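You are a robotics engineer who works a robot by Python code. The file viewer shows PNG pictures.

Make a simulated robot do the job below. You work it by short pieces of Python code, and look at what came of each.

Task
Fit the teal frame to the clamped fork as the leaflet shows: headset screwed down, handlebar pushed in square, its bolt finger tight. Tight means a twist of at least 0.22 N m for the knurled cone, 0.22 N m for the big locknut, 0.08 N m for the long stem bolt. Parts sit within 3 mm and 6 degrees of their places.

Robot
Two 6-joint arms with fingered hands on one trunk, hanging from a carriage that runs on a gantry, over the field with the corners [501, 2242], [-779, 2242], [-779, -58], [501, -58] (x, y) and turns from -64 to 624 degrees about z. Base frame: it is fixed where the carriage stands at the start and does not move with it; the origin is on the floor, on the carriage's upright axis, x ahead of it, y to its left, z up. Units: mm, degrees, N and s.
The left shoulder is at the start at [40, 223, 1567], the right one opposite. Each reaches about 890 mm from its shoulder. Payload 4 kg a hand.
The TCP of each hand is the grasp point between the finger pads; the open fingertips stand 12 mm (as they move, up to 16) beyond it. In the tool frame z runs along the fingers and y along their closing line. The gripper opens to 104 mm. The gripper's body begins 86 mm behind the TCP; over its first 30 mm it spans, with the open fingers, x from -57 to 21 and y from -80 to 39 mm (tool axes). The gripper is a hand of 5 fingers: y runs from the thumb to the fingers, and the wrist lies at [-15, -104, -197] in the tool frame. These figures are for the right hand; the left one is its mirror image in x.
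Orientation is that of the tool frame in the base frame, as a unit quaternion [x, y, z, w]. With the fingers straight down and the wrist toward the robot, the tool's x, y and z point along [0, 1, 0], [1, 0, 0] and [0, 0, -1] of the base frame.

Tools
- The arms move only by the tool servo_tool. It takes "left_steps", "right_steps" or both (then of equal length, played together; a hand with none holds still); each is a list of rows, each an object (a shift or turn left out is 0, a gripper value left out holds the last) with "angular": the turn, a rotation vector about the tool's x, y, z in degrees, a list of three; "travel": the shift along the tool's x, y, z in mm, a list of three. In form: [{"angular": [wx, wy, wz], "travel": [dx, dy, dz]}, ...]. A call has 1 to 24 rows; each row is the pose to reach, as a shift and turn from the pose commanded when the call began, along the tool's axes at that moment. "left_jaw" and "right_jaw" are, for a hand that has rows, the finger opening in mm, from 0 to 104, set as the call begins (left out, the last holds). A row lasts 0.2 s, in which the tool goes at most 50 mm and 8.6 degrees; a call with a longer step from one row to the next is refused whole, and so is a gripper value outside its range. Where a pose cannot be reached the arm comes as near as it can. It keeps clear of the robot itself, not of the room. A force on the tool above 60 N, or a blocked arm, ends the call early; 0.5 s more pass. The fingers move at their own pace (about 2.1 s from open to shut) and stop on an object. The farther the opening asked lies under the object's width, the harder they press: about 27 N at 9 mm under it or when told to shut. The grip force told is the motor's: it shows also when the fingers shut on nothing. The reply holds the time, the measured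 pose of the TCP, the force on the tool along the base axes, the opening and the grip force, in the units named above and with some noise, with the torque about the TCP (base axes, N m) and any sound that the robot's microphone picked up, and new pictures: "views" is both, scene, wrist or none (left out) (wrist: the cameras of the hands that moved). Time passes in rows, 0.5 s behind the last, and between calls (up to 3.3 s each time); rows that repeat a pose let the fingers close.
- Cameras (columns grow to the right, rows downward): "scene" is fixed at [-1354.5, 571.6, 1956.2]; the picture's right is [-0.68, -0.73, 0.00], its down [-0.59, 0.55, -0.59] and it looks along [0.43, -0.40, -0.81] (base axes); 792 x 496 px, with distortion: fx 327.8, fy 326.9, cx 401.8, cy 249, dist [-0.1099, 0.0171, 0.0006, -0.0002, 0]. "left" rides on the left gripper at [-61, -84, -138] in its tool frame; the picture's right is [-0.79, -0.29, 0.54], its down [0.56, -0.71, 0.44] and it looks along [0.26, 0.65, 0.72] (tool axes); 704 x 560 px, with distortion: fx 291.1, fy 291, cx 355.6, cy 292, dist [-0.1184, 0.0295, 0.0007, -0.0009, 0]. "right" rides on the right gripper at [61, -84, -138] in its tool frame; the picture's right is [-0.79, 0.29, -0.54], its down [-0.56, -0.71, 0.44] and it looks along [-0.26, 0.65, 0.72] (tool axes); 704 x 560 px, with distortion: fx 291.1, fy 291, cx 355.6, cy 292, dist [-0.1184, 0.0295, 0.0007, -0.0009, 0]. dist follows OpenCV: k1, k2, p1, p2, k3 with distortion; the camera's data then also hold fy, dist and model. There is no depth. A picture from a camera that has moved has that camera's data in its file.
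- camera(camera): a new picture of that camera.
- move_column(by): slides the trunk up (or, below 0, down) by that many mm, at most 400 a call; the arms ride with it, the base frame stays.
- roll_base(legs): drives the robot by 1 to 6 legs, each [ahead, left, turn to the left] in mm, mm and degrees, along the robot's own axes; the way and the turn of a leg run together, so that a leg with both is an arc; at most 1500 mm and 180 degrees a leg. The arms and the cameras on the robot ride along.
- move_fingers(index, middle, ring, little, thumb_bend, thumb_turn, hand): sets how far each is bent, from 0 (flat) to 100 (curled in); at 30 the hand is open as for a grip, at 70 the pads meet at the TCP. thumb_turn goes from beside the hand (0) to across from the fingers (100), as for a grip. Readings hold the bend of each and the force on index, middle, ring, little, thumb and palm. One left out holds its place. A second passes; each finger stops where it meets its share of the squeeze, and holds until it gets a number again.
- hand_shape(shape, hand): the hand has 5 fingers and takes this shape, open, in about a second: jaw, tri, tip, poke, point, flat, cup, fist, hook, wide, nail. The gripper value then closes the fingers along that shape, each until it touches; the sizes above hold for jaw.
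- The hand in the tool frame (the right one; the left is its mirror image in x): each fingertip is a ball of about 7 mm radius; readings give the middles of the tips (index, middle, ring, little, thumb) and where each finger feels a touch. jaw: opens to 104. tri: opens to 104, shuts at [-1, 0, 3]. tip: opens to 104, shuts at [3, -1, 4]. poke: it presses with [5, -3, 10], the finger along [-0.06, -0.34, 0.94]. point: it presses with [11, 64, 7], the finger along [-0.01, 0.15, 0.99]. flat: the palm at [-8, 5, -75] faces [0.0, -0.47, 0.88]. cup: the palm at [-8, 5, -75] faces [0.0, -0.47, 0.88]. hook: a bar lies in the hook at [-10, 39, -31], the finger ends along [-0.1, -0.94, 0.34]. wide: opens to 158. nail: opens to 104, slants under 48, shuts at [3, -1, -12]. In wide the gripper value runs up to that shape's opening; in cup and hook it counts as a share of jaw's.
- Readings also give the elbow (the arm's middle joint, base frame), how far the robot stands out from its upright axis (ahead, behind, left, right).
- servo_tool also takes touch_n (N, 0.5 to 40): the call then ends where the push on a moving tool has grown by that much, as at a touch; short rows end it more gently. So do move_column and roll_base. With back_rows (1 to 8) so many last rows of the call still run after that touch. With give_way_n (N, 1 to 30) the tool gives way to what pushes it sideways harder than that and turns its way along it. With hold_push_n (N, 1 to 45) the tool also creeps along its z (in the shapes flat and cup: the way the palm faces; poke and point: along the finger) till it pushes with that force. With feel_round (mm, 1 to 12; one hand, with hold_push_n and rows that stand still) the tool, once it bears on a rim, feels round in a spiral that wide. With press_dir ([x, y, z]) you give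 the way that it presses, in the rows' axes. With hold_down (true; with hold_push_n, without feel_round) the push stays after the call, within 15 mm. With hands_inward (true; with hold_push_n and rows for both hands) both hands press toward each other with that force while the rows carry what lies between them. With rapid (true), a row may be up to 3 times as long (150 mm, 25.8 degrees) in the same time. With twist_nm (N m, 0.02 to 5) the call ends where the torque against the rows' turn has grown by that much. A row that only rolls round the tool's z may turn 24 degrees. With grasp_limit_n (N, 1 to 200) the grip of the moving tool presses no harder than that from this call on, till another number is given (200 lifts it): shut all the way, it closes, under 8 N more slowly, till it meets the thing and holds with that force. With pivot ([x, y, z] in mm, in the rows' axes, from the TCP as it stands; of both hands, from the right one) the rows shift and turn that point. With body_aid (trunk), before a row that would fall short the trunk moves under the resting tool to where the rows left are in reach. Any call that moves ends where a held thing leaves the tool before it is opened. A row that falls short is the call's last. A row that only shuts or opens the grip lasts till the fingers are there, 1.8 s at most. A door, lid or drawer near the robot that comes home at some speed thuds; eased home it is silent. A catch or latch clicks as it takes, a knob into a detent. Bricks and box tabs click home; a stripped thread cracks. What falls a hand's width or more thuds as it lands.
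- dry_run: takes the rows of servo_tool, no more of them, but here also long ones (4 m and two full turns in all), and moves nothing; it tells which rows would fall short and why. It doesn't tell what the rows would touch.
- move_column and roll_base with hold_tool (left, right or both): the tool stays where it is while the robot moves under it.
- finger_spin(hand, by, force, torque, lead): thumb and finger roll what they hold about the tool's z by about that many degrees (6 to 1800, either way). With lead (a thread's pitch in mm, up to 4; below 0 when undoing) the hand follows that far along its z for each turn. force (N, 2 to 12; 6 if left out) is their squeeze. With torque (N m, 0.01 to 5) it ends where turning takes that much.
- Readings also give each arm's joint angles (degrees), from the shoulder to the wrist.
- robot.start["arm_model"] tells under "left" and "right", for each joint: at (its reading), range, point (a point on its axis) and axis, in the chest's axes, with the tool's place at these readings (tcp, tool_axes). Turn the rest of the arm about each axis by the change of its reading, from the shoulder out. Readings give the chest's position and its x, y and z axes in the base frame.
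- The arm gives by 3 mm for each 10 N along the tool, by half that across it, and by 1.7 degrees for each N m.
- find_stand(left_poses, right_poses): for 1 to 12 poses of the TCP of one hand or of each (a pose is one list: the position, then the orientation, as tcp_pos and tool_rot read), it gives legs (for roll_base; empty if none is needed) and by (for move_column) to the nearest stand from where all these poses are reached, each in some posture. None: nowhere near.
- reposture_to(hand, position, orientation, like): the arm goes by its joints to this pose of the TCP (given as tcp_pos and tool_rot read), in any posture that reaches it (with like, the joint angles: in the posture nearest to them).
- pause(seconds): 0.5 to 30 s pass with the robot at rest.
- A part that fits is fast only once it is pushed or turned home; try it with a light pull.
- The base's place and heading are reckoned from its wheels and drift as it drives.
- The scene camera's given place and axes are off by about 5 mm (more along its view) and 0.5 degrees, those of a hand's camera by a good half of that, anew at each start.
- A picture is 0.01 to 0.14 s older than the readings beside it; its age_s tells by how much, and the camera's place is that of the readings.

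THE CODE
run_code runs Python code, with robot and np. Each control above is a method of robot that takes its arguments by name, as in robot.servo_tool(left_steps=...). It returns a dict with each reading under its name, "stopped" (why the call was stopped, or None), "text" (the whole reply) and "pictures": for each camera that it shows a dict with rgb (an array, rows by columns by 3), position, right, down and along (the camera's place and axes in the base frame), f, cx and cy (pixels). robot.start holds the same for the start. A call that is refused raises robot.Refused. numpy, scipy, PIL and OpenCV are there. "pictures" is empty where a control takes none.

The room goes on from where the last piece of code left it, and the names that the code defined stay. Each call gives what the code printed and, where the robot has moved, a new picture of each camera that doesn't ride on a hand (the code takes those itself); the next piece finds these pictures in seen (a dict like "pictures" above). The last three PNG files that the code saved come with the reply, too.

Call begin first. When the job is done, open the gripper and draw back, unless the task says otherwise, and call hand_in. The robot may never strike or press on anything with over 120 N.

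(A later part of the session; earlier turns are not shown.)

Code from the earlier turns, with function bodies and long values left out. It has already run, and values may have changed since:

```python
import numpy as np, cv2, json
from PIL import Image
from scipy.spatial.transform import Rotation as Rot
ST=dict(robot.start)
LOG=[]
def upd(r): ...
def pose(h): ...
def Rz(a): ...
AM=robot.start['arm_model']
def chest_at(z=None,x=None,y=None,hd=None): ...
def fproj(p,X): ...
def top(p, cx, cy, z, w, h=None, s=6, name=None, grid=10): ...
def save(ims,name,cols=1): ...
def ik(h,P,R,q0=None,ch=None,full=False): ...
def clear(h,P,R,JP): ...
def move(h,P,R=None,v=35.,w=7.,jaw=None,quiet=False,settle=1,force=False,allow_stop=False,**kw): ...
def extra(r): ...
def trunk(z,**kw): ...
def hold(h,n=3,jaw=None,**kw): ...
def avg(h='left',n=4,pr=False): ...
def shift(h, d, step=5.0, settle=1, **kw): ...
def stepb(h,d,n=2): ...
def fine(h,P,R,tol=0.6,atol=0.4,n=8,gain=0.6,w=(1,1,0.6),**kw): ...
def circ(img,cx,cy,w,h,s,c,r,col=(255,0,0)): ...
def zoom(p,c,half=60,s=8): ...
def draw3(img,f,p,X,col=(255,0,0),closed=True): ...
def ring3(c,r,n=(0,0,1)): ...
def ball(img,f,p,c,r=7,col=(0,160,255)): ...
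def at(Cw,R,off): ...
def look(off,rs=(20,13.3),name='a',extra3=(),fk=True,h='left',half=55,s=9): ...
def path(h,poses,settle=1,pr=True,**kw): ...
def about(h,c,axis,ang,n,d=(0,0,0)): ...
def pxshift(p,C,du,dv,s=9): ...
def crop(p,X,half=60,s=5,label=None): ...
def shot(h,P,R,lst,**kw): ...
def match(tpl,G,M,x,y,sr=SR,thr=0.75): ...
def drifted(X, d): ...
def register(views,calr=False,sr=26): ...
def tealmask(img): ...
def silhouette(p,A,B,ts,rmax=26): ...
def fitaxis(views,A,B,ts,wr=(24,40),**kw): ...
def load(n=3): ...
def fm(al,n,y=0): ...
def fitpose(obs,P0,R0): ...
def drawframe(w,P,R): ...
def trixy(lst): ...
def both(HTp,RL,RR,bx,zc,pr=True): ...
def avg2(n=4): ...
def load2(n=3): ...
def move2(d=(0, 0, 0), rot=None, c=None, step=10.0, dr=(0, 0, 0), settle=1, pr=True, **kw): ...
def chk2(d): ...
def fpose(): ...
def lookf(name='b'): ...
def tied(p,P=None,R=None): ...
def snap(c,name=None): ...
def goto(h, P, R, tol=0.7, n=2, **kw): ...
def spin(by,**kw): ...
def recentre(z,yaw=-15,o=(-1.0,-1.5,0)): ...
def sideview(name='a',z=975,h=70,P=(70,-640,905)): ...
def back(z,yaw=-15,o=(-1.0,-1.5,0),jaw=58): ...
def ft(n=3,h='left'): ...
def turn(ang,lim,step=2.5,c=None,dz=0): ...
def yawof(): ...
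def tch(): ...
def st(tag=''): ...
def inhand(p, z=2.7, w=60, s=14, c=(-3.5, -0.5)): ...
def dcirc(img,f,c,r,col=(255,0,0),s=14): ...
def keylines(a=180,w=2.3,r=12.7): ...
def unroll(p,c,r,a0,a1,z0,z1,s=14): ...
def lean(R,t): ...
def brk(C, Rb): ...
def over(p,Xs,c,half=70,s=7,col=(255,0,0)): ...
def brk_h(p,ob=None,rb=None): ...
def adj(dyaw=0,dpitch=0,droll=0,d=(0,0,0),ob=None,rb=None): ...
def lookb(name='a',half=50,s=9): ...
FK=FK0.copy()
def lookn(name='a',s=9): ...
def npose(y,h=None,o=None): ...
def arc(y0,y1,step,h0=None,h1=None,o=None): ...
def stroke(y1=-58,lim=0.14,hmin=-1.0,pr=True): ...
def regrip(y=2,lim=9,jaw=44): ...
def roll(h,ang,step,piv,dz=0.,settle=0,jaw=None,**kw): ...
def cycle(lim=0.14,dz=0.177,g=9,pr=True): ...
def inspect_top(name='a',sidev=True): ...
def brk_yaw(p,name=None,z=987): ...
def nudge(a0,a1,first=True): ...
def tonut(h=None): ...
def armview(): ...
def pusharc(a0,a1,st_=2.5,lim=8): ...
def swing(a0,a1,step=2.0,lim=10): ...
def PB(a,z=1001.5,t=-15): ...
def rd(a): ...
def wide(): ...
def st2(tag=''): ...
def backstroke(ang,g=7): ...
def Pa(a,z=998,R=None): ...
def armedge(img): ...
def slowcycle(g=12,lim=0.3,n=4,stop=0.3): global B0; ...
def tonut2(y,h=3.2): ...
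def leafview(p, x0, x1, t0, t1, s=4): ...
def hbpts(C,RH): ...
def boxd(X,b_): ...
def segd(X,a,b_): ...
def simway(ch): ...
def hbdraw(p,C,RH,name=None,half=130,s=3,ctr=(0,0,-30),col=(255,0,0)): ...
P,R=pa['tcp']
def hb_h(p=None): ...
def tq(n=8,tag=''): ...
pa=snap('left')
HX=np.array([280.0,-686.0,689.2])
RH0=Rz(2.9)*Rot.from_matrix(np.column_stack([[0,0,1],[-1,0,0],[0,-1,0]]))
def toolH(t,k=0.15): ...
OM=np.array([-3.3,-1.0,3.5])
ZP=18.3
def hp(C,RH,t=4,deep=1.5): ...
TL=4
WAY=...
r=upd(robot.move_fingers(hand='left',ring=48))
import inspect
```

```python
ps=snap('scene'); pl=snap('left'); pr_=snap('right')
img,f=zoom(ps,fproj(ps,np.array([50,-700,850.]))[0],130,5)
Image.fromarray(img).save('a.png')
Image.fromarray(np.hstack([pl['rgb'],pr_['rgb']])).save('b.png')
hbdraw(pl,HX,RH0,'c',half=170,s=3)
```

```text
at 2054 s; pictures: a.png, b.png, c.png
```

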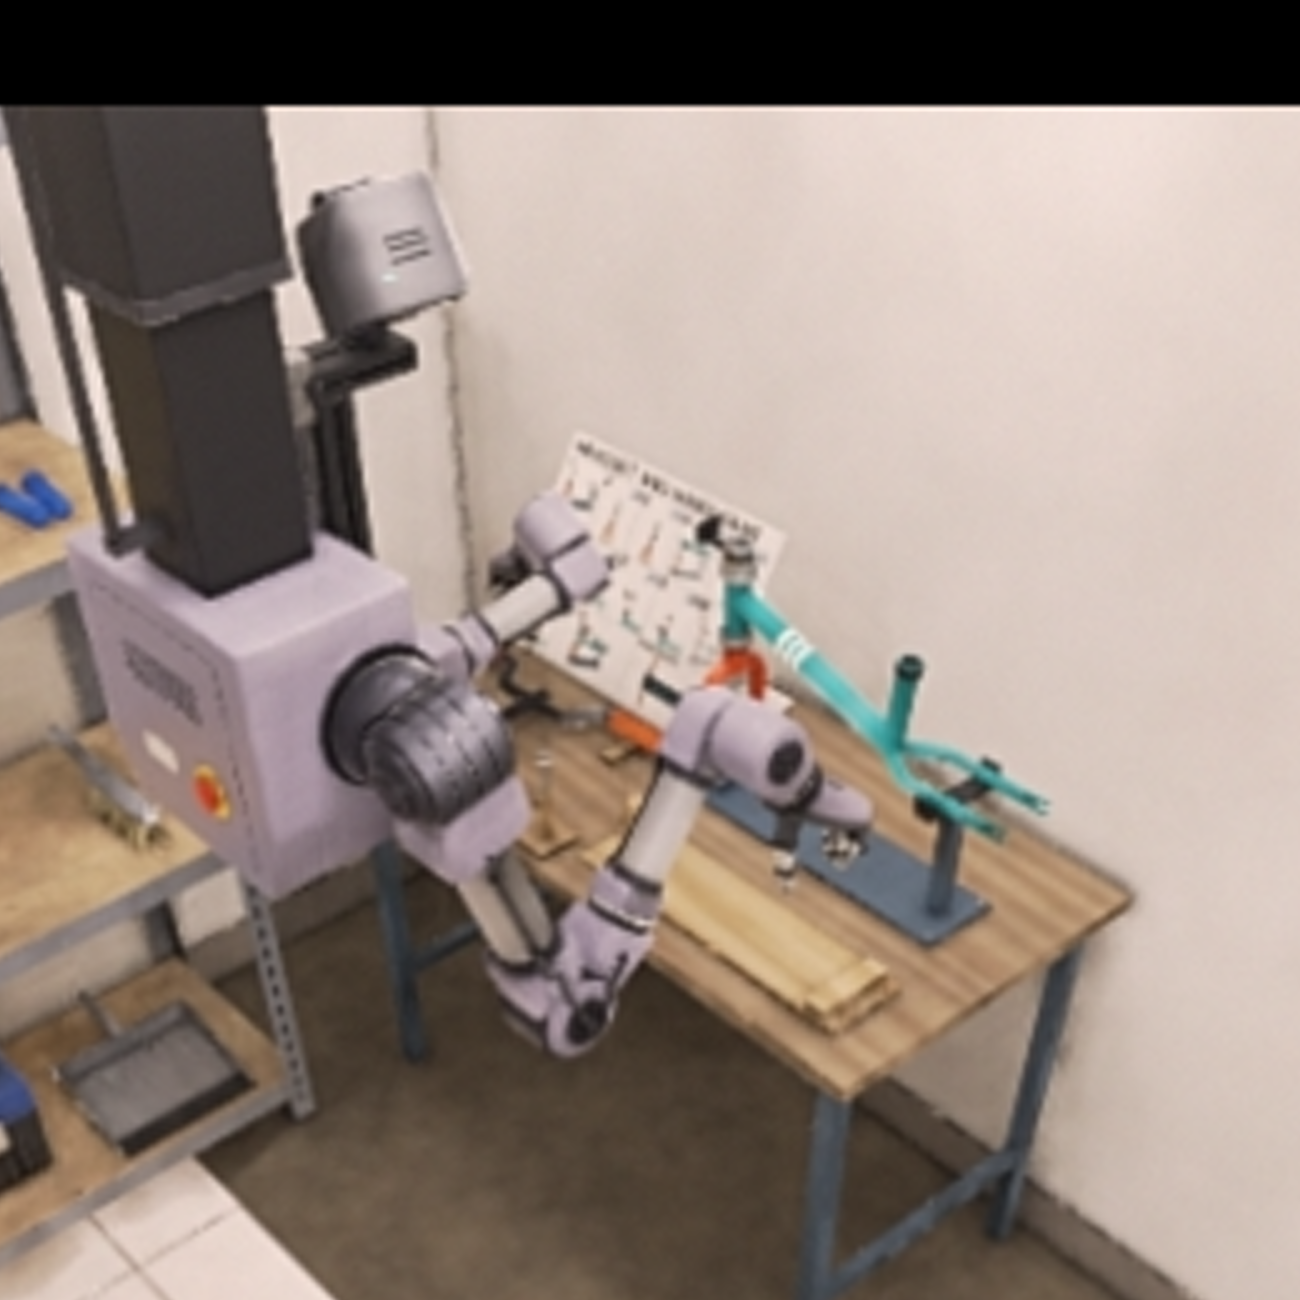

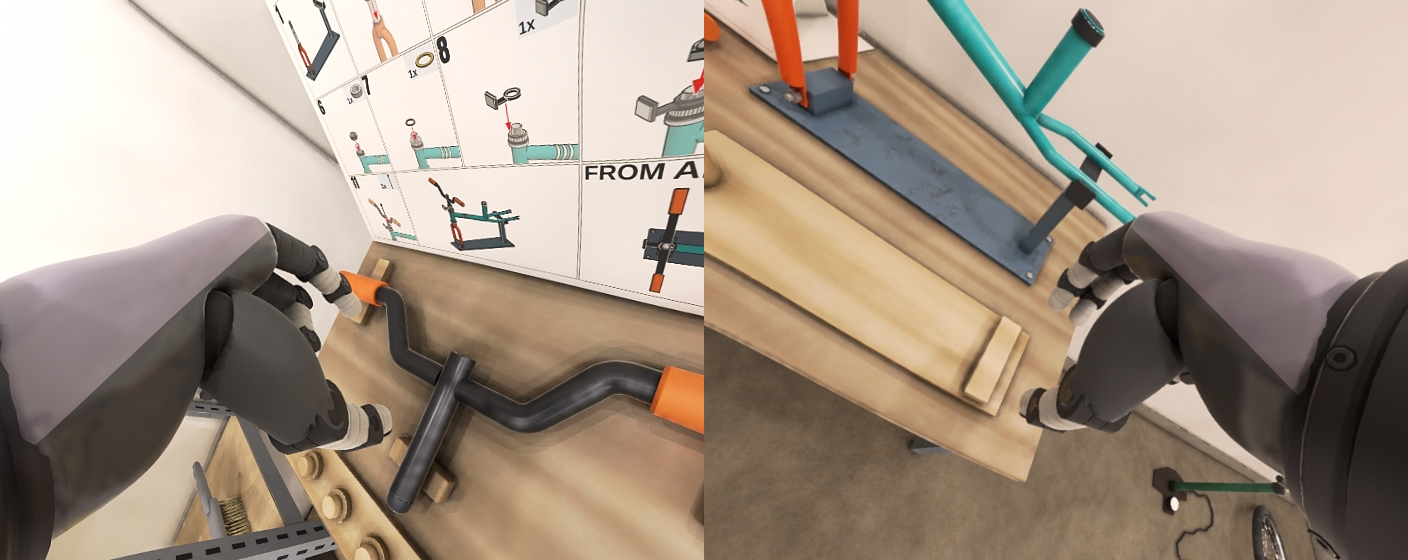

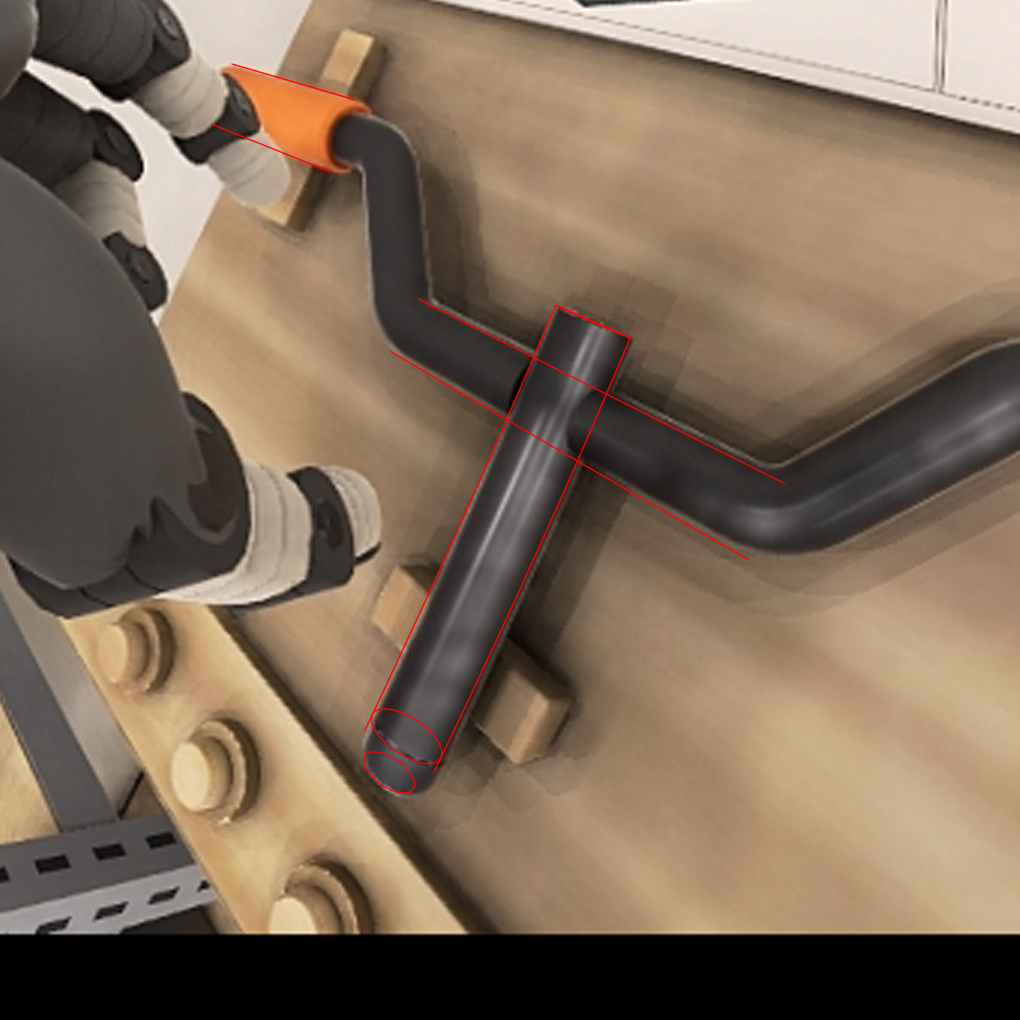

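```python
def fing(**kw):
    r=upd(robot.move_fingers(hand='left',**kw)); print(kw,'bend',r['left_bend'],'ff',r['left_finger forces'],'gap',r['left_finger_gap'],'F',r['left_ft_force'],r['stopped']); return r
def tipsH(P=None,R=None,C=None,RH=None):
    C=HX if C is None else C; RH=RH0 if RH is None else RH
    if P is None: P,R=pose('left')
    return RH.inv().apply(P+R.apply(np.array(ST['left_fingertips']))-np.array(C))
Pg,Rg=hp(HX,RH0,TL)
print(Pg,Rg.as_matrix().round(2).tolist())
for i in range(3):
    fing(ring=48)
    print(np.array(ST['left_fingertips']).tolist()); print(tipsH(Pg,Rg).round(1).tolist())
```

```text
[ 281.3 -701.1  691.4] [[-0.2, 0.98, -0.0], [0.98, 0.2, 0.07], [0.07, 0.01, -1.0]]
{'ring': 48} bend [49.0, 93.0, 78.0, 96.0, 47.0, 100.0] ff [0.0, 0.1, 0.0, 0.0, 0.1, 0.0] gap 56.4 F [-0.6, 0.3, -0.8] None
[[-8.9, 33.6, 3.7], [9.1, -3.9, -47.1], [26.7, 3.9, -27.3], [42.2, -8.6, -62.3], [0.1, -35.5, 2.8]]
[[-1.7, -35.0, 18.6], [49.8, 4.7, 10.0], [31.3, -0.3, -9.9], [67.2, 14.3, -20.8], [-0.9, 34.6, 20.2]]
{'ring': 48} bend [49.0, 93.0, 71.0, 96.0, 47.0, 100.0] ff [0.0, 0.0, 0.1, 0.0, 0.1, 0.1] gap 56.4 F [0.2, -0.3, -0.1] None
[[-8.9, 33.6, 3.7], [9.1, -3.9, -47.1], [28.2, 17.5, -15.5], [42.2, -8.6, -62.3], [0.1, -35.5, 2.8]]
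[[-1.7, -35.0, 18.6], [49.8, 4.7, 10.0], [19.8, -13.6, -14.2], [67.2, 14.3, -20.8], [-0.9, 34.6, 20.2]]
{'ring': 48} bend [49.0, 93.0, 61.0, 96.0, 47.0, 100.0] ff [0.1, 0.1, 0.1, 0.1, 0.0, 0.1] gap 56.4 F [-0.7, 0.1, 0.3] None
[[-8.9, 33.6, 3.7], [9.1, -3.9, -47.1], [26.9, 23.0, -6.7], [42.2, -8.6, -62.3], [0.1, -35.5, 2.8]]
[[-1.7, -35.0, 18.6], [49.8, 4.7, 10.0], [11.0, -19.2, -14.4], [67.2, 14.3, -20.8], [-0.9, 34.6, 20.2]]
at 2058 s; pictures: scene
```

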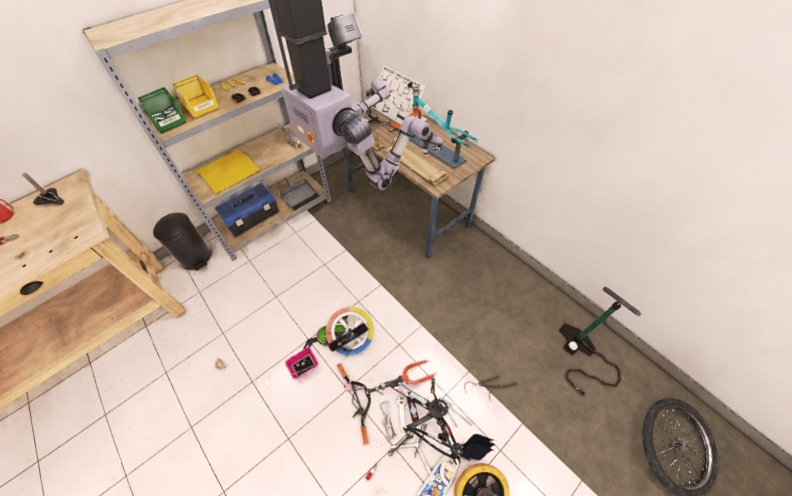

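```python
for i in range(3):
    fing(ring=48)
    print(np.array(ST['left_fingertips']).tolist()); print(tipsH(Pg,Rg).round(1).tolist())
print(LOG[-1]['text'] if isinstance(LOG[-1],dict) else LOG[-1])
```

```text
{'ring': 48} bend [49.0, 93.0, 52.0, 96.0, 47.0, 100.0] ff [0.0, 0.0, 0.0, 0.0, 0.1, 0.1] gap 56.4 F [0.1, 0.5, 0.3] None
[[-8.9, 33.6, 3.7], [9.1, -3.9, -47.1], [29.3, 30.7, -1.2], [42.2, -8.6, -62.3], [0.1, -35.5, 2.8]]
[[-1.7, -35.0, 18.6], [49.8, 4.7, 10.0], [5.8, -26.5, -18.3], [67.2, 14.3, -20.8], [-0.9, 34.6, 20.2]]
{'ring': 48} bend [49.0, 93.0, 48.0, 96.0, 47.0, 100.0] ff [0.0, 0.0, 0.0, 0.1, 0.0, 0.1] gap 56.4 F [-0.2, -1.2, 0.0] None
[[-8.9, 33.6, 3.7], [9.1, -3.9, -47.1], [29.0, 35.8, 0.4], [42.2, -8.6, -62.3], [0.1, -35.5, 2.8]]
[[-1.7, -35.0, 18.6], [49.8, 4.7, 10.0], [4.2, -31.5, -18.8], [67.2, 14.3, -20.8], [-0.9, 34.6, 20.2]]
{'ring': 48} bend [49.0, 93.0, 48.0, 96.0, 47.0, 100.0] ff [0.1, 0.0, 0.1, 0.0, 0.1, 0.0] gap 56.4 F [-0.1, -0.6, 0.6] None
[[-8.9, 33.6, 3.7], [9.1, -3.9, -47.1], [29.0, 35.8, 0.4], [42.2, -8.6, -62.3], [0.1, -35.5, 2.8]]
[[-1.7, -35.0, 18.6], [49.8, 4.7, 10.0], [4.2, -31.5, -18.8], [67.2, 14.3, -20.8], [-0.9, 34.6, 20.2]]
clock: 2061.1
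left_tcp_pos: [284.6, -686.0, 795.6]
left_tool_rot: [0.865, 0.491, 0.097, -0.036]
left_ft_force: [-0.1, -0.6, 0.6]
left_mean force: [-0.37, -0.19, -0.19]
left_wrist_torque: [-0.01, 0.01, -0.05]
left_finger_gap: 56.4
left_gripper_force: 0.0
left_shape: fingers
left_bend: [49.0, 93.0, 48.0, 96.0, 47.0, 100.0]
left_finger forces: [0.1, 0.0, 0.1, 0.0, 0.1, 0.0]
left_fingertips: [[-8.9, 33.6, 3.7], [9.1, -3.9, -47.1], [29.0, 35.8, 0.4], [42.2, -8.6, -62.3], [0.1, -35.5, 2.8]]
left_joint angles: [41.9, 4.3, 0.0, 56.0, -34.6, -83.9, 51.8]
left_elbow: [113.4, -348.3, 937.3]
right_tcp_pos: [-410.9, -519.8, 872.6]
right_tool_rot: [1.0, -0.001, -0.003, 0.0]
right_ft_force: [-0.4, 0.4, -0.7]
right_mean force: [-0.3, 0.09, -0.01]
right_wrist_torque: [0.04, -0.03, 0.01]
right_finger_gap: 53.2
right_gripper_force: 0.0
right_shape: tri
right_bend: [49.0, 49.0, 95.0, 96.0, 50.0, 100.0]
right_finger forces: [0.0, 0.1, 0.0, 0.1, 0.0, 0.1]
right_fingertips: [[9.2, 34.3, 4.4], [-10.0, 33.5, 3.9], [-26.5, -6.6, -54.9], [-41.6, -8.7, -62.0], [0.5, -34.9, 3.4]]
right_joint angles: [12.8, 0.5, 0.0, 130.0, 0.0, -105.8, 0.4]
right_elbow: [-364.3, -205.4, 843.0]
trunk travel left (down, up): [-343.0, 457.0]
robot x, y, heading: [-137.1, -57.2, -89.8]
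stands out: [682.0, 94.0, 488.0, 336.0]
chest position: [-139.3, -56.9, 1172.0]
chest axes: [[0.0039, -1.0, 0.0], [1.0, 0.0039, 0.0], [0.0, 0.0, 1.0]]
stops so far: 1
at 2061 s; pictures: scene
```

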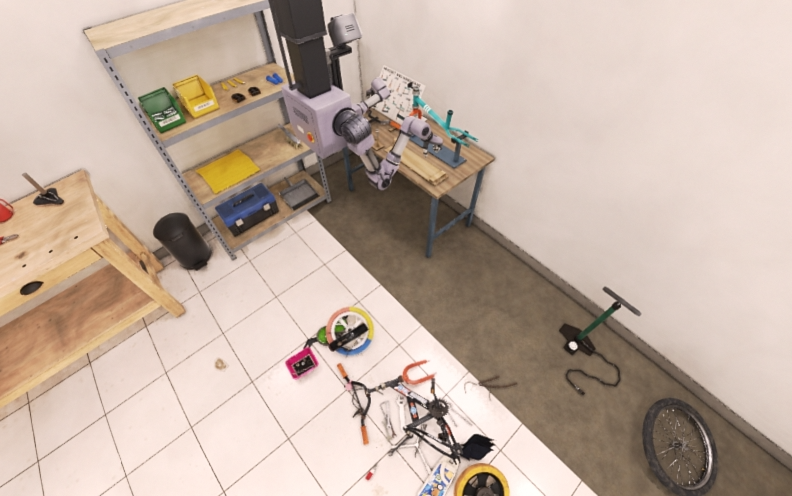

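```python
W0=list(WAY)
for z in (1170,1230,1290):
    print('trunk',z)
    WAY=W0[1:]; 
    simway(chest_at(z,-138,-57,-90))
WAY=W0
for z in (1100,1110,1120):
    q,e,JP=ik('left',Pg,Rg,None,chest_at(z),True); print(z,q.round(0),round(e,1),clear('left',Pg,Rg,JP))
```

```text
trunk 1170
[ 238. -667.  932.] [  47.    6.    0.   82.  -19. -111.   78.] 0.0 149 brk | bar 97 leaf arm 146
[ 195. -668. 1005.] [  42.   13.    0.  105.    9. -110.   83.] 0.0 176 bolt | bar 59 leaf arm 146
[ 152. -669. 1077.] [ 37.  26.   0. 117.  38. -91.  93.] 0.0 152 shelf | bar 126 wall arm 146
[ 110. -670. 1150.] [ 34.  32.   0. 117.  59. -63.  89.] 0.0 116 shelf | bar 113 wall arm 146
[  78. -698. 1146.] [ 38.  21.   0. 113.  52. -68.  85.] 0.0 175 shelf | bar 85 wall arm 146
[  46. -726. 1143.] [ 42.  12.   0. 107.  45. -70.  80.] 0.0 174 bolt | bar 57 wall arm 146
[  14. -755. 1139.] [ 45.   5.   0. 101.  40. -69.  76.] 0.0 153 bolt | bar 28 wall arm 146
[ -18. -783. 1136.] [ 48.  -0.   0.  94.  35. -67.  73.] 0.0 132 brk | bar 0 wall arm 146
[ -18. -783. 1126.] [ 47.  -0.   0.  94.  36. -66.  72.] 0.0 125 brk | bar 0 wall arm 146
[ -18. -783. 1116.] [ 46.  -0.   0.  94.  36. -65.  72.] 0.0 117 brk | bar 0 wall arm 146
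[ -18. -783. 1106.] [ 45.  -0.   0.  94.  36. -64.  71.] 0.0 110 brk | bar 0 wall arm 146
[ -18. -783. 1096.] [ 44.  -0.   0.  94.  37. -63.  70.] 0.0 103 brk | bar 0 wall arm 146
[ -18. -783. 1096.] [ 46.   2.   0.  91.  45. -64.  66.] 0.0 101 brk | bar -5 wall arm 146
[ -18. -783. 1096.] [ 48.   5.   0.  87.  53. -66.  62.] 0.0 99 brk | bar -9 wall arm 146
[ -18. -783. 1096.] [ 50.   7.   0.  82.  60. -68.  57.] 0.0 97 brk | bar -11 wall arm 146
[ -18. -783. 1096.] [ 53.   8.   0.  76.  66. -70.  52.] 0.0 96 brk | bar -12 wall arm 146
[ -18. -783. 1086.] [ 53.   8.   0.  76.  67. -70.  51.] 0.0 89 brk | bar -12 wall arm 146
[ -18. -783. 1076.] [ 52.   8.   0.  76.  67. -69.  50.] 0.0 83 brk | bar -12 wall arm 146
[ -18. -783. 1066.] [ 51.   8.   0.  75.  67. -69.  49.] 0.0 77 brk | bar -12 wall arm 146
[ -18. -783. 1056.] [ 50.   8.   0.  75.  68. -68.  48.] 0.0 72 brk | bar -12 wall arm 146
trunk 1230
[ 238. -667.  932.] [  41.    6.    0.   80.  -18. -104.   81.] 0.0 149 brk | bar 97 leaf arm 146
[ 195. -668. 1005.] [  34.   13.    0.  105.    9. -102.   84.] 0.0 209 bolt | bar 59 leaf arm 146
[ 152. -669. 1077.] [ 28.  25.   0. 116.  36. -83.  91.] 0.0 154 shelf | bar 126 wall arm 146
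[ 110. -670. 1150.] [ 26.  32.   0. 117.  59. -56.  84.] 0.0 118 shelf | bar 113 wall arm 146
[  78. -698. 1146.] [ 31.  21.   0. 112.  53. -62.  80.] 0.0 176 shelf | bar 85 wall arm 146
[  46. -726. 1143.] [ 35.  12.   0. 107.  47. -64.  76.] 0.0 197 brk | bar 57 wall arm 146
[  14. -755. 1139.] [ 38.   5.   0. 100.  42. -64.  72.] 0.0 163 brk | bar 28 wall arm 146
[ -18. -783. 1136.] [ 42.  -0.   0.  93.  38. -61.  68.] 0.0 132 brk | bar 0 wall arm 146
[ -18. -783. 1126.] [ 41.  -0.   0.  93.  38. -60.  68.] 0.0 125 brk | bar 0 wall arm 146
[ -18. -783. 1116.] [ 40.  -0.   0.  93.  39. -59.  67.] 0.0 117 brk | bar 0 wall arm 146
[ -18. -783. 1106.] [ 39.  -0.   0.  92.  39. -58.  66.] 0.0 110 brk | bar 0 wall arm 146
[ -18. -783. 1096.] [ 39.  -0.   0.  92.  40. -57.  65.] 0.0 103 brk | bar 0 wall arm 146
[ -18. -783. 1096.] [ 41.   3.   0.  89.  48. -59.  61.] 0.0 101 brk | bar -5 wall arm 146
[ -18. -783. 1096.] [ 43.   5.   0.  85.  56. -61.  56.] 0.0 99 brk | bar -9 wall arm 146
[ -18. -783. 1096.] [ 46.   7.   0.  80.  63. -64.  51.] 0.0 97 brk | bar -11 wall arm 146
[ -18. -783. 1096.] [ 49.   8.   0.  74.  69. -67.  46.] 0.0 96 brk | bar -12 wall arm 146
[ -18. -783. 1086.] [ 48.   8.   0.  73.  69. -67.  44.] 0.0 89 brk | bar -12 wall arm 146
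[ -18. -783. 1076.] [ 48.   8.   0.  72.  70. -66.  43.] 0.0 83 brk | bar -12 wall arm 146
[ -18. -783. 1066.] [ 47.   8.   0.  71.  71. -66.  42.] 0.0 77 brk | bar -12 wall arm 146
[ -18. -783. 1056.] [ 47.   8.   0.  71.  71. -65.  40.] 0.0 72 brk | bar -12 wall arm 146
trunk 1290
[ 238. -667.  932.] [ 36.   5.   0.  76. -17. -96.  84.] 0.0 149 brk | bar 97 leaf arm 146
[ 195. -668. 1005.] [ 28.  12.   0. 102.   8. -93.  84.] 0.0 225 brk | bar 59 leaf arm 146
[ 152. -669. 1077.] [ 21.  24.   0. 114.  35. -75.  87.] 0.0 162 shelf | bar 126 wall arm 146
[ 110. -670. 1150.] [ 19.  31.   0. 114.  61. -50.  77.] 0.0 125 shelf | bar 113 wall arm 146
[  78. -698. 1146.] [ 24.  20.   0. 110.  55. -56.  73.] 0.0 180 shelf | bar 85 wall arm 146
[  46. -726. 1143.] [ 29.  12.   0. 104.  49. -58.  70.] 0.0 197 brk | bar 57 wall arm 146
[  14. -755. 1139.] [ 33.   5.   0.  98.  45. -57.  66.] 0.0 163 brk | bar 28 wall arm 146
[ -18. -783. 1136.] [ 37.   0.   0.  91.  41. -55.  63.] 0.0 132 brk | bar 0 wall arm 146
[ -18. -783. 1126.] [ 36.   0.   0.  90.  42. -54.  62.] 0.0 125 brk | bar 0 wall arm 146
[ -18. -783. 1116.] [ 36.   0.   0.  89.  42. -53.  61.] 0.0 117 brk | bar 0 wall arm 146
[ -18. -783. 1106.] [ 35.   0.   0.  89.  43. -52.  59.] 0.0 110 brk | bar 0 wall arm 146
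[ -18. -783. 1096.] [ 34.   0.   0.  88.  44. -51.  58.] 0.0 103 brk | bar 0 wall arm 146
[ -18. -783. 1096.] [ 37.   3.   0.  85.  52. -54.  53.] 0.0 101 brk | bar -5 wall arm 146
[ -18. -783. 1096.] [ 39.   5.   0.  80.  60. -57.  48.] 0.0 99 brk | bar -9 wall arm 146
[ -18. -783. 1096.] [ 42.   7.   0.  75.  67. -60.  43.] 0.0 97 brk | bar -11 wall arm 146
[ -18. -783. 1096.] [ 46.   8.   0.  69.  73. -64.  37.] 0.0 96 brk | bar -12 wall arm 146
[ -18. -783. 1086.] [ 46.   8.   0.  67.  73. -64.  36.] 0.0 89 brk | bar -12 wall arm 146
[ -18. -783. 1076.] [ 45.   8.   0.  66.  74. -63.  34.] 0.0 83 brk | bar -12 wall arm 146
[ -18. -783. 1066.] [ 45.   8.   0.  65.  75. -63.  32.] 0.0 77 brk | bar -12 wall arm 146
[ -18. -783. 1056.] [ 45.   8.   0.  63.  76. -62.  31.] 0.0 72 brk | bar -12 wall arm 146
1100 [ 64.   3.   0.   7. -35. -82. 105.] 8.1 (np.float64(52.91260705735658), 'leaf')
1110 [ 73.   3.   0.   3. -37. -73. 111.] 9.3 (np.float64(52.91260705735658), 'leaf')
1120 [ 65.   3.   0.   3. -36. -79. 107.] 99.2 (np.float64(52.91260705735658), 'leaf')
at 2061 s; pictures: none, as the robot has not moved
```

```python
q0=np.array([55,3,0,40,-35,-90,100.])
for z in (960,1000,1030,1060,1080,1100):
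    q,e,JP=ik('left',Pg,Rg,q0,chest_at(z),True); print(z,q.round(0),round(e,1),clear('left',Pg,Rg,JP), np.array(JP)[3].round(0))
    for dz in (60,110,170):
        q,e,JP=ik('left',Pg+[0,0,dz],Rg,q0,chest_at(z),True); print('   ',dz,q.round(0),round(e,1),clear('left',Pg+[0,0,dz],Rg,JP))
print(AM['left']['range'])
```

```text
960 [  65.    4.    0.   33.  -36. -104.   89.] 0.0 (np.float64(0.35893993862072193), 'bolt') [ 108. -419.  840.]
    60 [  69.    4.    0.   35.  -38. -109.   85.] 0.0 (np.float64(22.84799271312518), 'bolt')
    110 [  74.    4.    0.   34.  -39. -112.   82.] 0.0 (np.float64(51.967453326416745), 'bolt')
    170 [  81.    4.    0.   29.  -40. -114.   80.] 0.0 (np.float64(66.31318222746232), 'leaf')
1000 [ 63.   4.   0.  28. -36. -99.  93.] 0.0 (np.float64(11.426491712859118), 'bolt') [ 107. -416.  872.]
    60 [  66.    4.    0.   34.  -37. -106.   88.] 0.0 (np.float64(33.82529521157139), 'bolt')
    110 [  70.    4.    0.   35.  -38. -110.   84.] 0.0 (np.float64(52.91260705735658), 'leaf')
    170 [  76.    4.    0.   33.  -39. -113.   81.] 0.0 (np.float64(66.31318222746232), 'leaf')
1030 [ 63.   4.   0.  23. -35. -95.  96.] 0.0 (np.float64(25.49642144521296), 'bolt') [ 107. -416.  902.]
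    60 [  64.    4.    0.   32.  -36. -103.   90.] 0.0 (np.float64(44.76694635517768), 'bolt')
    110 [  67.    4.    0.   35.  -37. -107.   86.] 0.0 (np.float64(52.91260705735658), 'leaf')
    170 [  73.    4.    0.   35.  -39. -111.   83.] 0.0 (np.float64(66.31318222746232), 'leaf')
1060 [ 66.   3.   0.  12. -35. -88. 101.] 0.0 (np.float64(50.22238308939109), 'bolt') [ 106. -421.  946.]
    60 [ 63.   4.   0.  28. -36. -99.  93.] 0.0 (np.float64(52.91260705735658), 'leaf')
    110 [  65.    4.    0.   33.  -36. -105.   89.] 0.0 (np.float64(52.91260705735658), 'leaf')
    170 [  70.    4.    0.   35.  -38. -110.   84.] 0.0 (np.float64(66.31318222746232), 'leaf')
1080 [ 68.   3.   0.   4. -36. -83. 105.] 2.6 (np.float64(52.91260705735658), 'leaf') [ 106. -425.  978.]
    60 [ 63.   4.   0.  25. -35. -97.  95.] 0.0 (np.float64(52.91260705735658), 'leaf')
    110 [  64.    4.    0.   32.  -36. -103.   90.] 0.0 (np.float64(52.91260705735658), 'leaf')
    170 [  68.    4.    0.   35.  -37. -108.   86.] 0.0 (np.float64(66.31318222746232), 'leaf')
1100 [ 64.   3.   0.   7. -35. -82. 105.] 8.1 (np.float64(52.91260705735658), 'leaf') [ 106. -424.  993.]
    60 [ 64.   4.   0.  20. -35. -93.  98.] 0.0 (np.float64(52.91260705735658), 'leaf')
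    110 [  63.    4.    0.   30.  -36. -101.   92.] 0.0 (np.float64(52.91260705735658), 'leaf')
    170 [  67.    4.    0.   34.  -37. -107.   87.] 0.0 (np.float64(66.31318222746232), 'leaf')
[[-66.0, 170.0], [-23.0, 147.0], [0.0, 0.0], [2.0, 144.0], [-164.0, 164.0], [-115.0, 115.0], [-172.0, 172.0]]
at 2061 s; pictures: none, as the robot has not moved
```

```python
for t in (0,-4):
    Pg,Rg=hp(HX,RH0,t)
    print('t',t,Pg,tipsH(Pg,Rg).round(1).tolist())
    for z in (1060,1080,1100,1120):
        q,e,JP=ik('left',Pg,Rg,q0,chest_at(z),True); print(z,q.round(0),round(e,1),clear('left',Pg,Rg,JP))
    for dz in (110,170):
        q,e,JP=ik('left',Pg+[0,20,dz],Rg,q0,chest_at(1080),True); print('   ',dz,q.round(0),round(e,1))
    TL=t; WAY=W0[1:]; simway(chest_at(1230,-138,-57,-90)); WAY=W0
```

```text
t 0 [ 281.2 -700.8  691.2] [[-1.7, -35.0, 18.6], [49.1, 4.7, 6.5], [1.6, -31.5, -19.2], [64.3, 14.3, -25.5], [-0.8, 34.6, 20.1]]
1060 [ 57.   4.   0.  29. -35. -92.  99.] 0.0 (np.float64(25.244370649868927), 'bolt')
1080 [ 58.   4.   0.  24. -35. -88. 101.] 0.0 (np.float64(38.15789643087837), 'bolt')
1100 [ 60.   3.   0.  16. -35. -83. 105.] 0.0 (np.float64(56.614990601681484), 'bolt')
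1120 [ 64.   3.   0.   4. -36. -76. 109.] 2.4 (np.float64(62.60143261435735), 'leaf')
    110 [  55.    4.    0.   50.  -36. -107.   87.] 0.0
    170 [  60.    4.    0.   52.  -38. -112.   83.] 0.0
[ 238. -667.  932.] [  38.    6.    0.   84.  -16. -102.   84.] 0.0 156 brk | bar 97 leaf arm 146
[ 195. -668. 1005.] [ 32.  14.   0. 107.  11. -99.  87.] 0.0 210 bolt | bar 59 leaf arm 146
[ 152. -669. 1077.] [ 26.  26.   0. 117.  38. -78.  94.] 0.0 147 shelf | bar 126 wall arm 146
[ 110. -670. 1150.] [ 24.  32.   0. 116.  61. -52.  84.] 0.0 117 shelf | bar 113 wall arm 146
[  78. -698. 1146.] [ 29.  21.   0. 112.  55. -57.  80.] 0.0 175 shelf | bar 85 wall arm 146
[  46. -726. 1143.] [ 33.  13.   0. 107.  49. -60.  76.] 0.0 191 brk | bar 57 wall arm 146
[  14. -755. 1139.] [ 37.   6.   0. 100.  44. -59.  72.] 0.0 156 brk | bar 28 wall arm 146
[ -18. -783. 1136.] [ 41.   0.   0.  93.  41. -57.  69.] 0.0 124 brk | bar 0 wall arm 146
[ -18. -783. 1126.] [ 40.   0.   0.  93.  41. -56.  68.] 0.0 116 brk | bar 0 wall arm 146
[ -18. -783. 1116.] [ 39.   0.   0.  92.  42. -56.  67.] 0.0 109 brk | bar 0 wall arm 146
[ -18. -783. 1106.] [ 38.   0.   0.  92.  42. -55.  66.] 0.0 102 brk | bar 0 wall arm 146
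[ -18. -783. 1096.] [ 37.   0.   0.  91.  43. -54.  65.] 0.0 96 brk | bar 0 wall arm 146
[ -18. -783. 1096.] [ 39.   3.   0.  88.  51. -56.  60.] 0.0 93 brk | bar -5 wall arm 146
[ -18. -783. 1096.] [ 42.   5.   0.  84.  59. -58.  56.] 0.0 91 brk | bar -9 wall arm 146
[ -18. -783. 1096.] [ 45.   7.   0.  79.  67. -61.  50.] 0.0 90 brk | bar -11 wall arm 146
[ -18. -783. 1096.] [ 48.   9.   0.  73.  73. -65.  45.] 0.0 89 brk | bar -12 wall arm 146
[ -18. -783. 1086.] [ 48.   9.   0.  72.  74. -64.  44.] 0.0 82 brk | bar -12 wall arm 146
[ -18. -783. 1076.] [ 47.   9.   0.  71.  74. -64.  42.] 0.0 76 brk | bar -12 wall arm 146
[ -18. -783. 1066.] [ 47.   9.   0.  70.  75. -63.  41.] 0.0 71 brk | bar -12 wall arm 146
[ -18. -783. 1056.] [ 46.   9.   0.  69.  76. -63.  39.] 0.0 66 brk | bar -12 wall arm 146
t -4 [ 281.2 -700.6  691. ] [[-1.7, -35.0, 18.7], [48.2, 4.7, 3.0], [-1.0, -31.5, -19.3], [61.1, 14.3, -30.0], [-0.7, 34.6, 20.1]]
1060 [ 53.   4.   0.  38. -34. -93.  99.] 0.0 (np.float64(15.108207081802988), 'bolt')
1080 [ 53.   4.   0.  34. -34. -90. 101.] 0.0 (np.float64(24.669943901155378), 'bolt')
1100 [ 53.   4.   0.  30. -34. -86. 103.] 0.0 (np.float64(36.413770097590586), 'bolt')
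1120 [ 54.   3.   0.  23. -35. -82. 106.] 0.0 (np.float64(51.35992777889376), 'bolt')
    110 [  52.    4.    0.   56.  -36. -107.   88.] 0.0
    170 [  57.    5.    0.   58.  -37. -112.   84.] 0.0
[ 238. -667.  932.] [  36.    7.    0.   87.  -15. -100.   86.] 0.0 163 brk | bar 97 leaf arm 146
[ 195. -668. 1005.] [ 29.  15.   0. 109.  12. -95.  91.] 0.0 209 shelf | bar 59 leaf arm 146
[ 152. -669. 1077.] [ 23.  27.   0. 118.  38. -72.  96.] 0.0 142 shelf | bar 126 wall arm 146
[ 110. -670. 1150.] [ 22.  32.   0. 116.  63. -47.  85.] 0.0 118 shelf | bar 113 wall arm 146
[  78. -698. 1146.] [ 28.  21.   0. 112.  56. -53.  81.] 0.0 175 shelf | bar 85 wall arm 146
[  46. -726. 1143.] [ 32.  13.   0. 106.  51. -55.  76.] 0.0 184 brk | bar 57 wall arm 146
[  14. -755. 1139.] [ 36.   6.   0. 100.  47. -55.  73.] 0.0 148 brk | bar 28 wall arm 146
[ -18. -783. 1136.] [ 39.   0.   0.  93.  43. -54.  69.] 0.0 115 brk | bar 0 wall arm 146
[ -18. -783. 1126.] [ 39.   0.   0.  92.  44. -53.  68.] 0.0 108 brk | bar 0 wall arm 146
[ -18. -783. 1116.] [ 38.   0.   0.  92.  45. -52.  67.] 0.0 101 brk | bar 0 wall arm 146
[ -18. -783. 1106.] [ 37.   1.   0.  92.  46. -51.  66.] 0.0 95 brk | bar 0 wall arm 146
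[ -18. -783. 1096.] [ 36.   1.   0.  91.  47. -50.  64.] 0.0 89 brk | bar 0 wall arm 146
[ -18. -783. 1096.] [ 38.   3.   0.  88.  55. -52.  60.] 0.0 86 brk | bar -5 wall arm 145
[ -18. -783. 1096.] [ 41.   6.   0.  84.  63. -55.  55.] 0.0 84 brk | bar -9 wall arm 145
[ -18. -783. 1096.] [ 44.   8.   0.  78.  71. -59.  50.] 0.0 82 brk | bar -11 wall arm 145
[ -18. -783. 1096.] [ 47.   9.   0.  72.  77. -63.  44.] 0.0 81 brk | bar -12 wall arm 145
[ -18. -783. 1086.] [ 47.   9.   0.  71.  78. -62.  43.] 0.0 75 brk | bar -12 wall arm 146
[ -18. -783. 1076.] [ 46.   9.   0.  70.  79. -62.  41.] 0.0 70 brk | bar -12 wall arm 146
[ -18. -783. 1066.] [ 46.   9.   0.  69.  79. -61.  40.] 0.0 65 brk | bar -12 wall arm 146
[ -18. -783. 1056.] [ 46.   9.   0.  68.  80. -61.  38.] 0.0 61 brk | bar -12 wall arm 146
at 2061 s; pictures: none, as the robot has not moved
```

```python
TL=0
Pg,Rg=hp(HX,RH0,TL)
P,R=pose('right'); move('right',P+[0,0,60],R,quiet=True)
move('left',Pg+[0,0,137],Rg,v=20,w=4)
trunk(1095)
goto('left',Pg+[0,0,50],Rg)
pl=snap('left'); hbdraw(pl,HX,RH0,'c',half=170,s=3)
print(ST['left_joint angles'],ST['left_elbow'],ST['left_fingertips'])
```

```text
Traceback (most recent call last):
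  File "code227", line 3, in <module>
    P,R=pose('right'); move('right',P+[0,0,60],R,quiet=True)
                       ~~~~^^^^^^^^^^^^^^^^^^^^^^^^^^^^^^^^^
  File "code24", line 46, in move
    if not force and (em>2 or q2<-7 or worst[0]<15): raise Abort(f'{h} {P}: ik err {em:.1f} minq2 {q2:.1f} clear {worst} q {q}')
                                                     ^^^^^^^^^^^^^^^^^^^^^^^^^^^^^^^^^^^^^^^^^^^^^^^^^^^^^^^^^^^^^^^^^^^^^^^^^^^
Abort: right [-410.9 -519.8  932.6]: ik err 17.9 minq2 0.3 clear (np.float64(218.2737277026352), 'table') q [  22.     0.3    0.   132.5   -0.2 -114.     0.1]
at 2061 s; pictures: none, as the robot has not moved
```

```python
move('left',Pg+[0,0,137],Rg,v=20,w=4)
trunk(1095)
goto('left',Pg+[0,0,50],Rg)
pl=snap('left'); hbdraw(pl,HX,RH0,'c',half=170,s=3)
print(ST['left_joint angles'],ST['left_elbow'],ST['left_fingertips'],ST['right_tcp_pos'])
```

```text
left at [ 280.1 -701.5  826.4] err 2.2mm 0.4deg F=[0.0, -0.2, -0.3] gap=56.4 stop=None []
chest [-139.6, -57.9, 1093.8] None []
goto [ 282.5 -701.5  740.9] err [-1.3  0.7  0.3] 0.53
[57.4, 3.8, 0.0, 32.3, -34.1, -94.8, 96.5] [108.0, -402.6, 933.4] [[-8.9, 33.6, 3.7], [9.1, -3.9, -47.1], [29.0, 35.8, 0.4], [42.2, -8.6, -62.3], [0.1, -35.5, 2.8]] [-411.1, -519.0, 796.1]
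at 2066 s; pictures: scene, c.png
```

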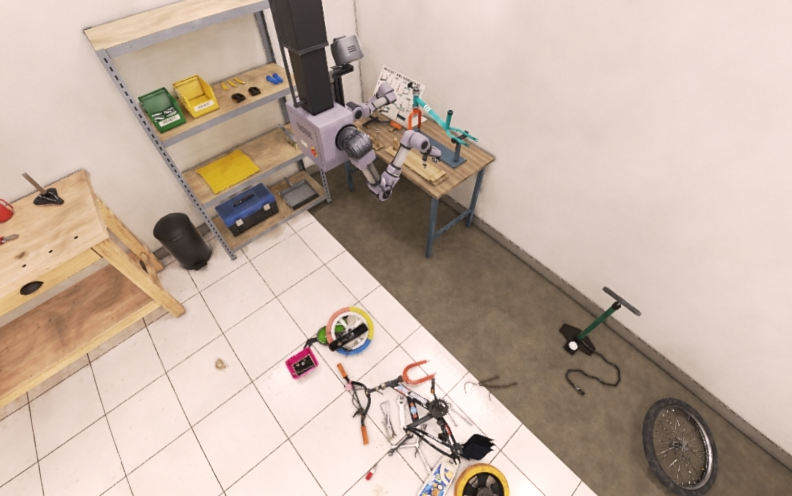

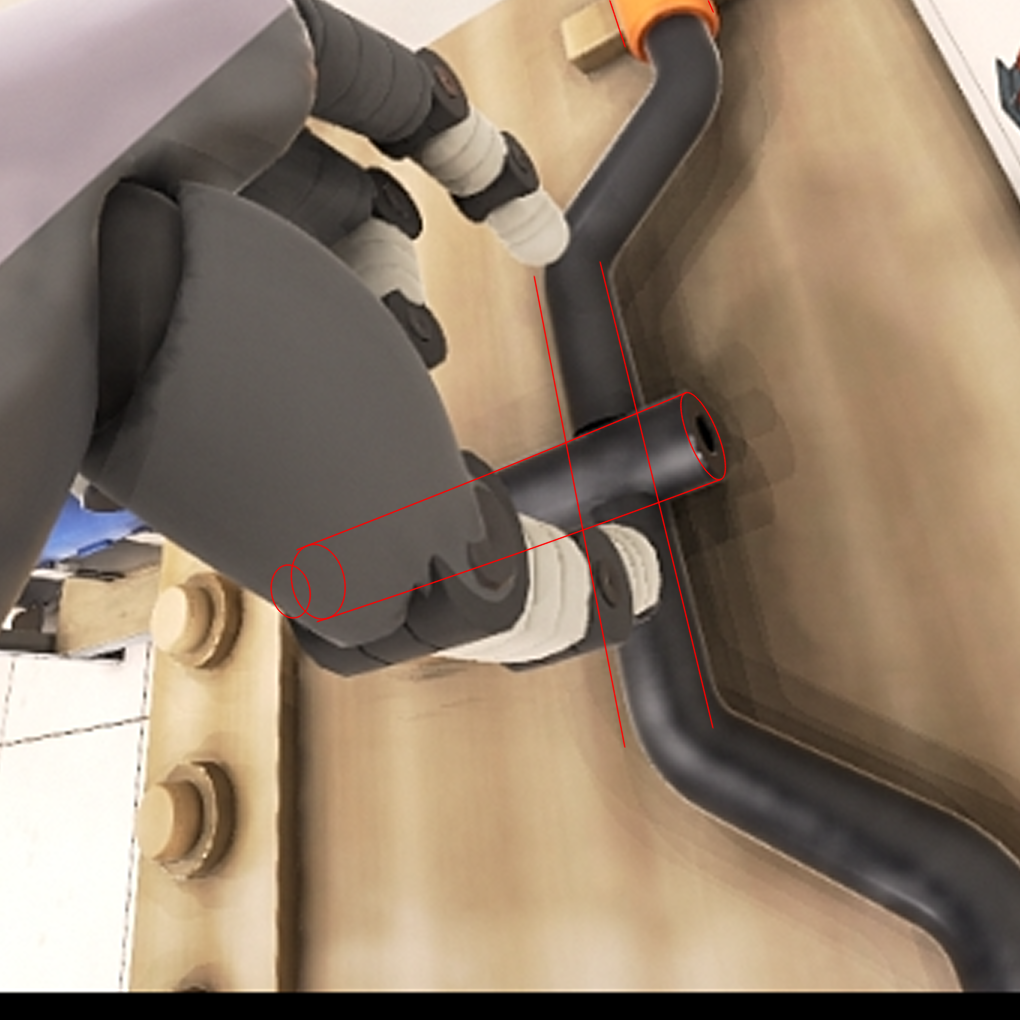

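```python
hold('left',2,grasp_limit_n=25)
B0=ft(8); print(B0.round(3),ST['left_shape'])
goto('left',Pg+[0,0,22],Rg)
P,R=pose('left')
r=shift('left',Pg-P,step=2.5,touch_n=3)
snap('left'); print(tipsH().round(1).tolist(),tch())
pl=snap('left'); hbdraw(pl,HX,RH0,'c',half=110,s=4,ctr=(0,0,5))
```

```text
[ 0.  -0.2 -0.   0.  -0.   0. ] fingers
goto [ 281.4 -699.9  713.3] err [-0.2 -1.  -0.1] 0.33
left [281.9, -700.6, 691.1] F=[-0.3, -0.1, 0.2] T=[0.02, -0.02, 0.01] gap=56.4 ff=[0.0, 0.1, 0.1, 0.1, 0.0, 0.0] stop=None []
[[-1.5, -35.6, 17.8], [49.2, 4.4, 5.9], [1.8, -32.0, -20.0], [64.4, 14.1, -26.1], [-0.9, 34.0, 19.5]] []
at 2075 s; pictures: scene, c.png
```

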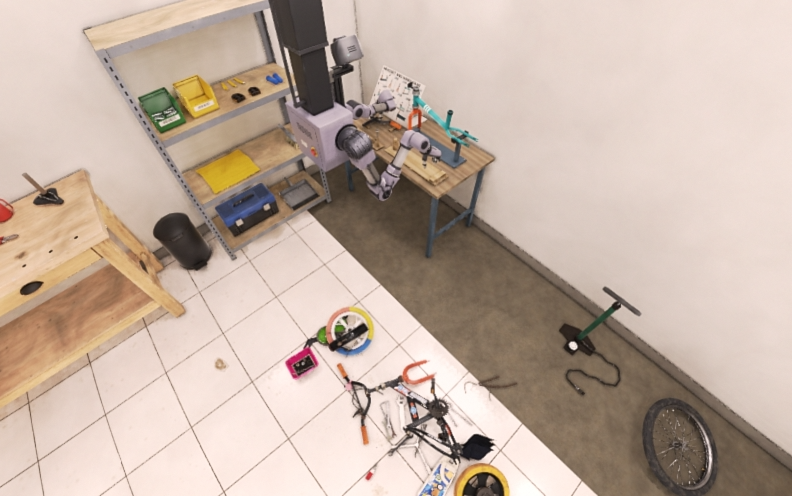

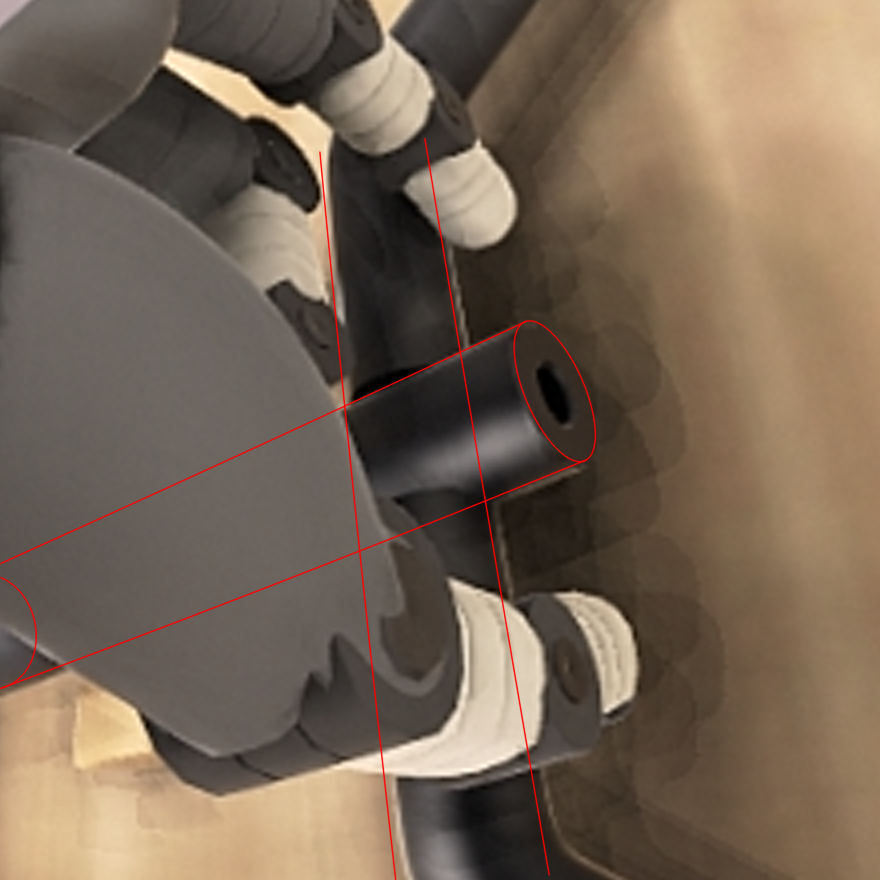

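```python
fing(index=58,thumb_bend=57,ring=56); fing(index=58,thumb_bend=57,ring=56)
snap('left'); print(ST['left_fingertips']); print(tipsH().round(1).tolist(),tch())
pl=snap('left'); hbdraw(pl,HX,RH0,'c',half=110,s=4,ctr=(0,0,5))
```

```text
{'index': 58, 'thumb_bend': 57, 'ring': 56} bend [57.0, 93.0, 56.0, 96.0, 56.0, 100.0] ff [0.0, 0.1, 0.0, 0.0, 0.0, 0.1] gap 36.2 F [0.7, -0.3, 0.9] None
{'index': 58, 'thumb_bend': 57, 'ring': 56} bend [57.0, 93.0, 56.0, 96.0, 56.0, 100.0] ff [0.0, 0.1, 0.0, 0.0, 0.0, 0.1] gap 36.2 F [-0.5, 0.1, 0.7] None
[[-8.6, 24.6, 4.5], [9.1, -3.9, -47.1], [28.2, 25.4, 0.3], [42.2, -8.6, -62.3], [-0.8, -25.8, 2.4]]
[[-2.3, -26.7, 18.9], [49.2, 4.4, 5.9], [2.0, -21.8, -17.6], [64.5, 14.1, -26.0], [-0.4, 24.3, 18.9]] []
at 2077 s; pictures: scene, c.png
```

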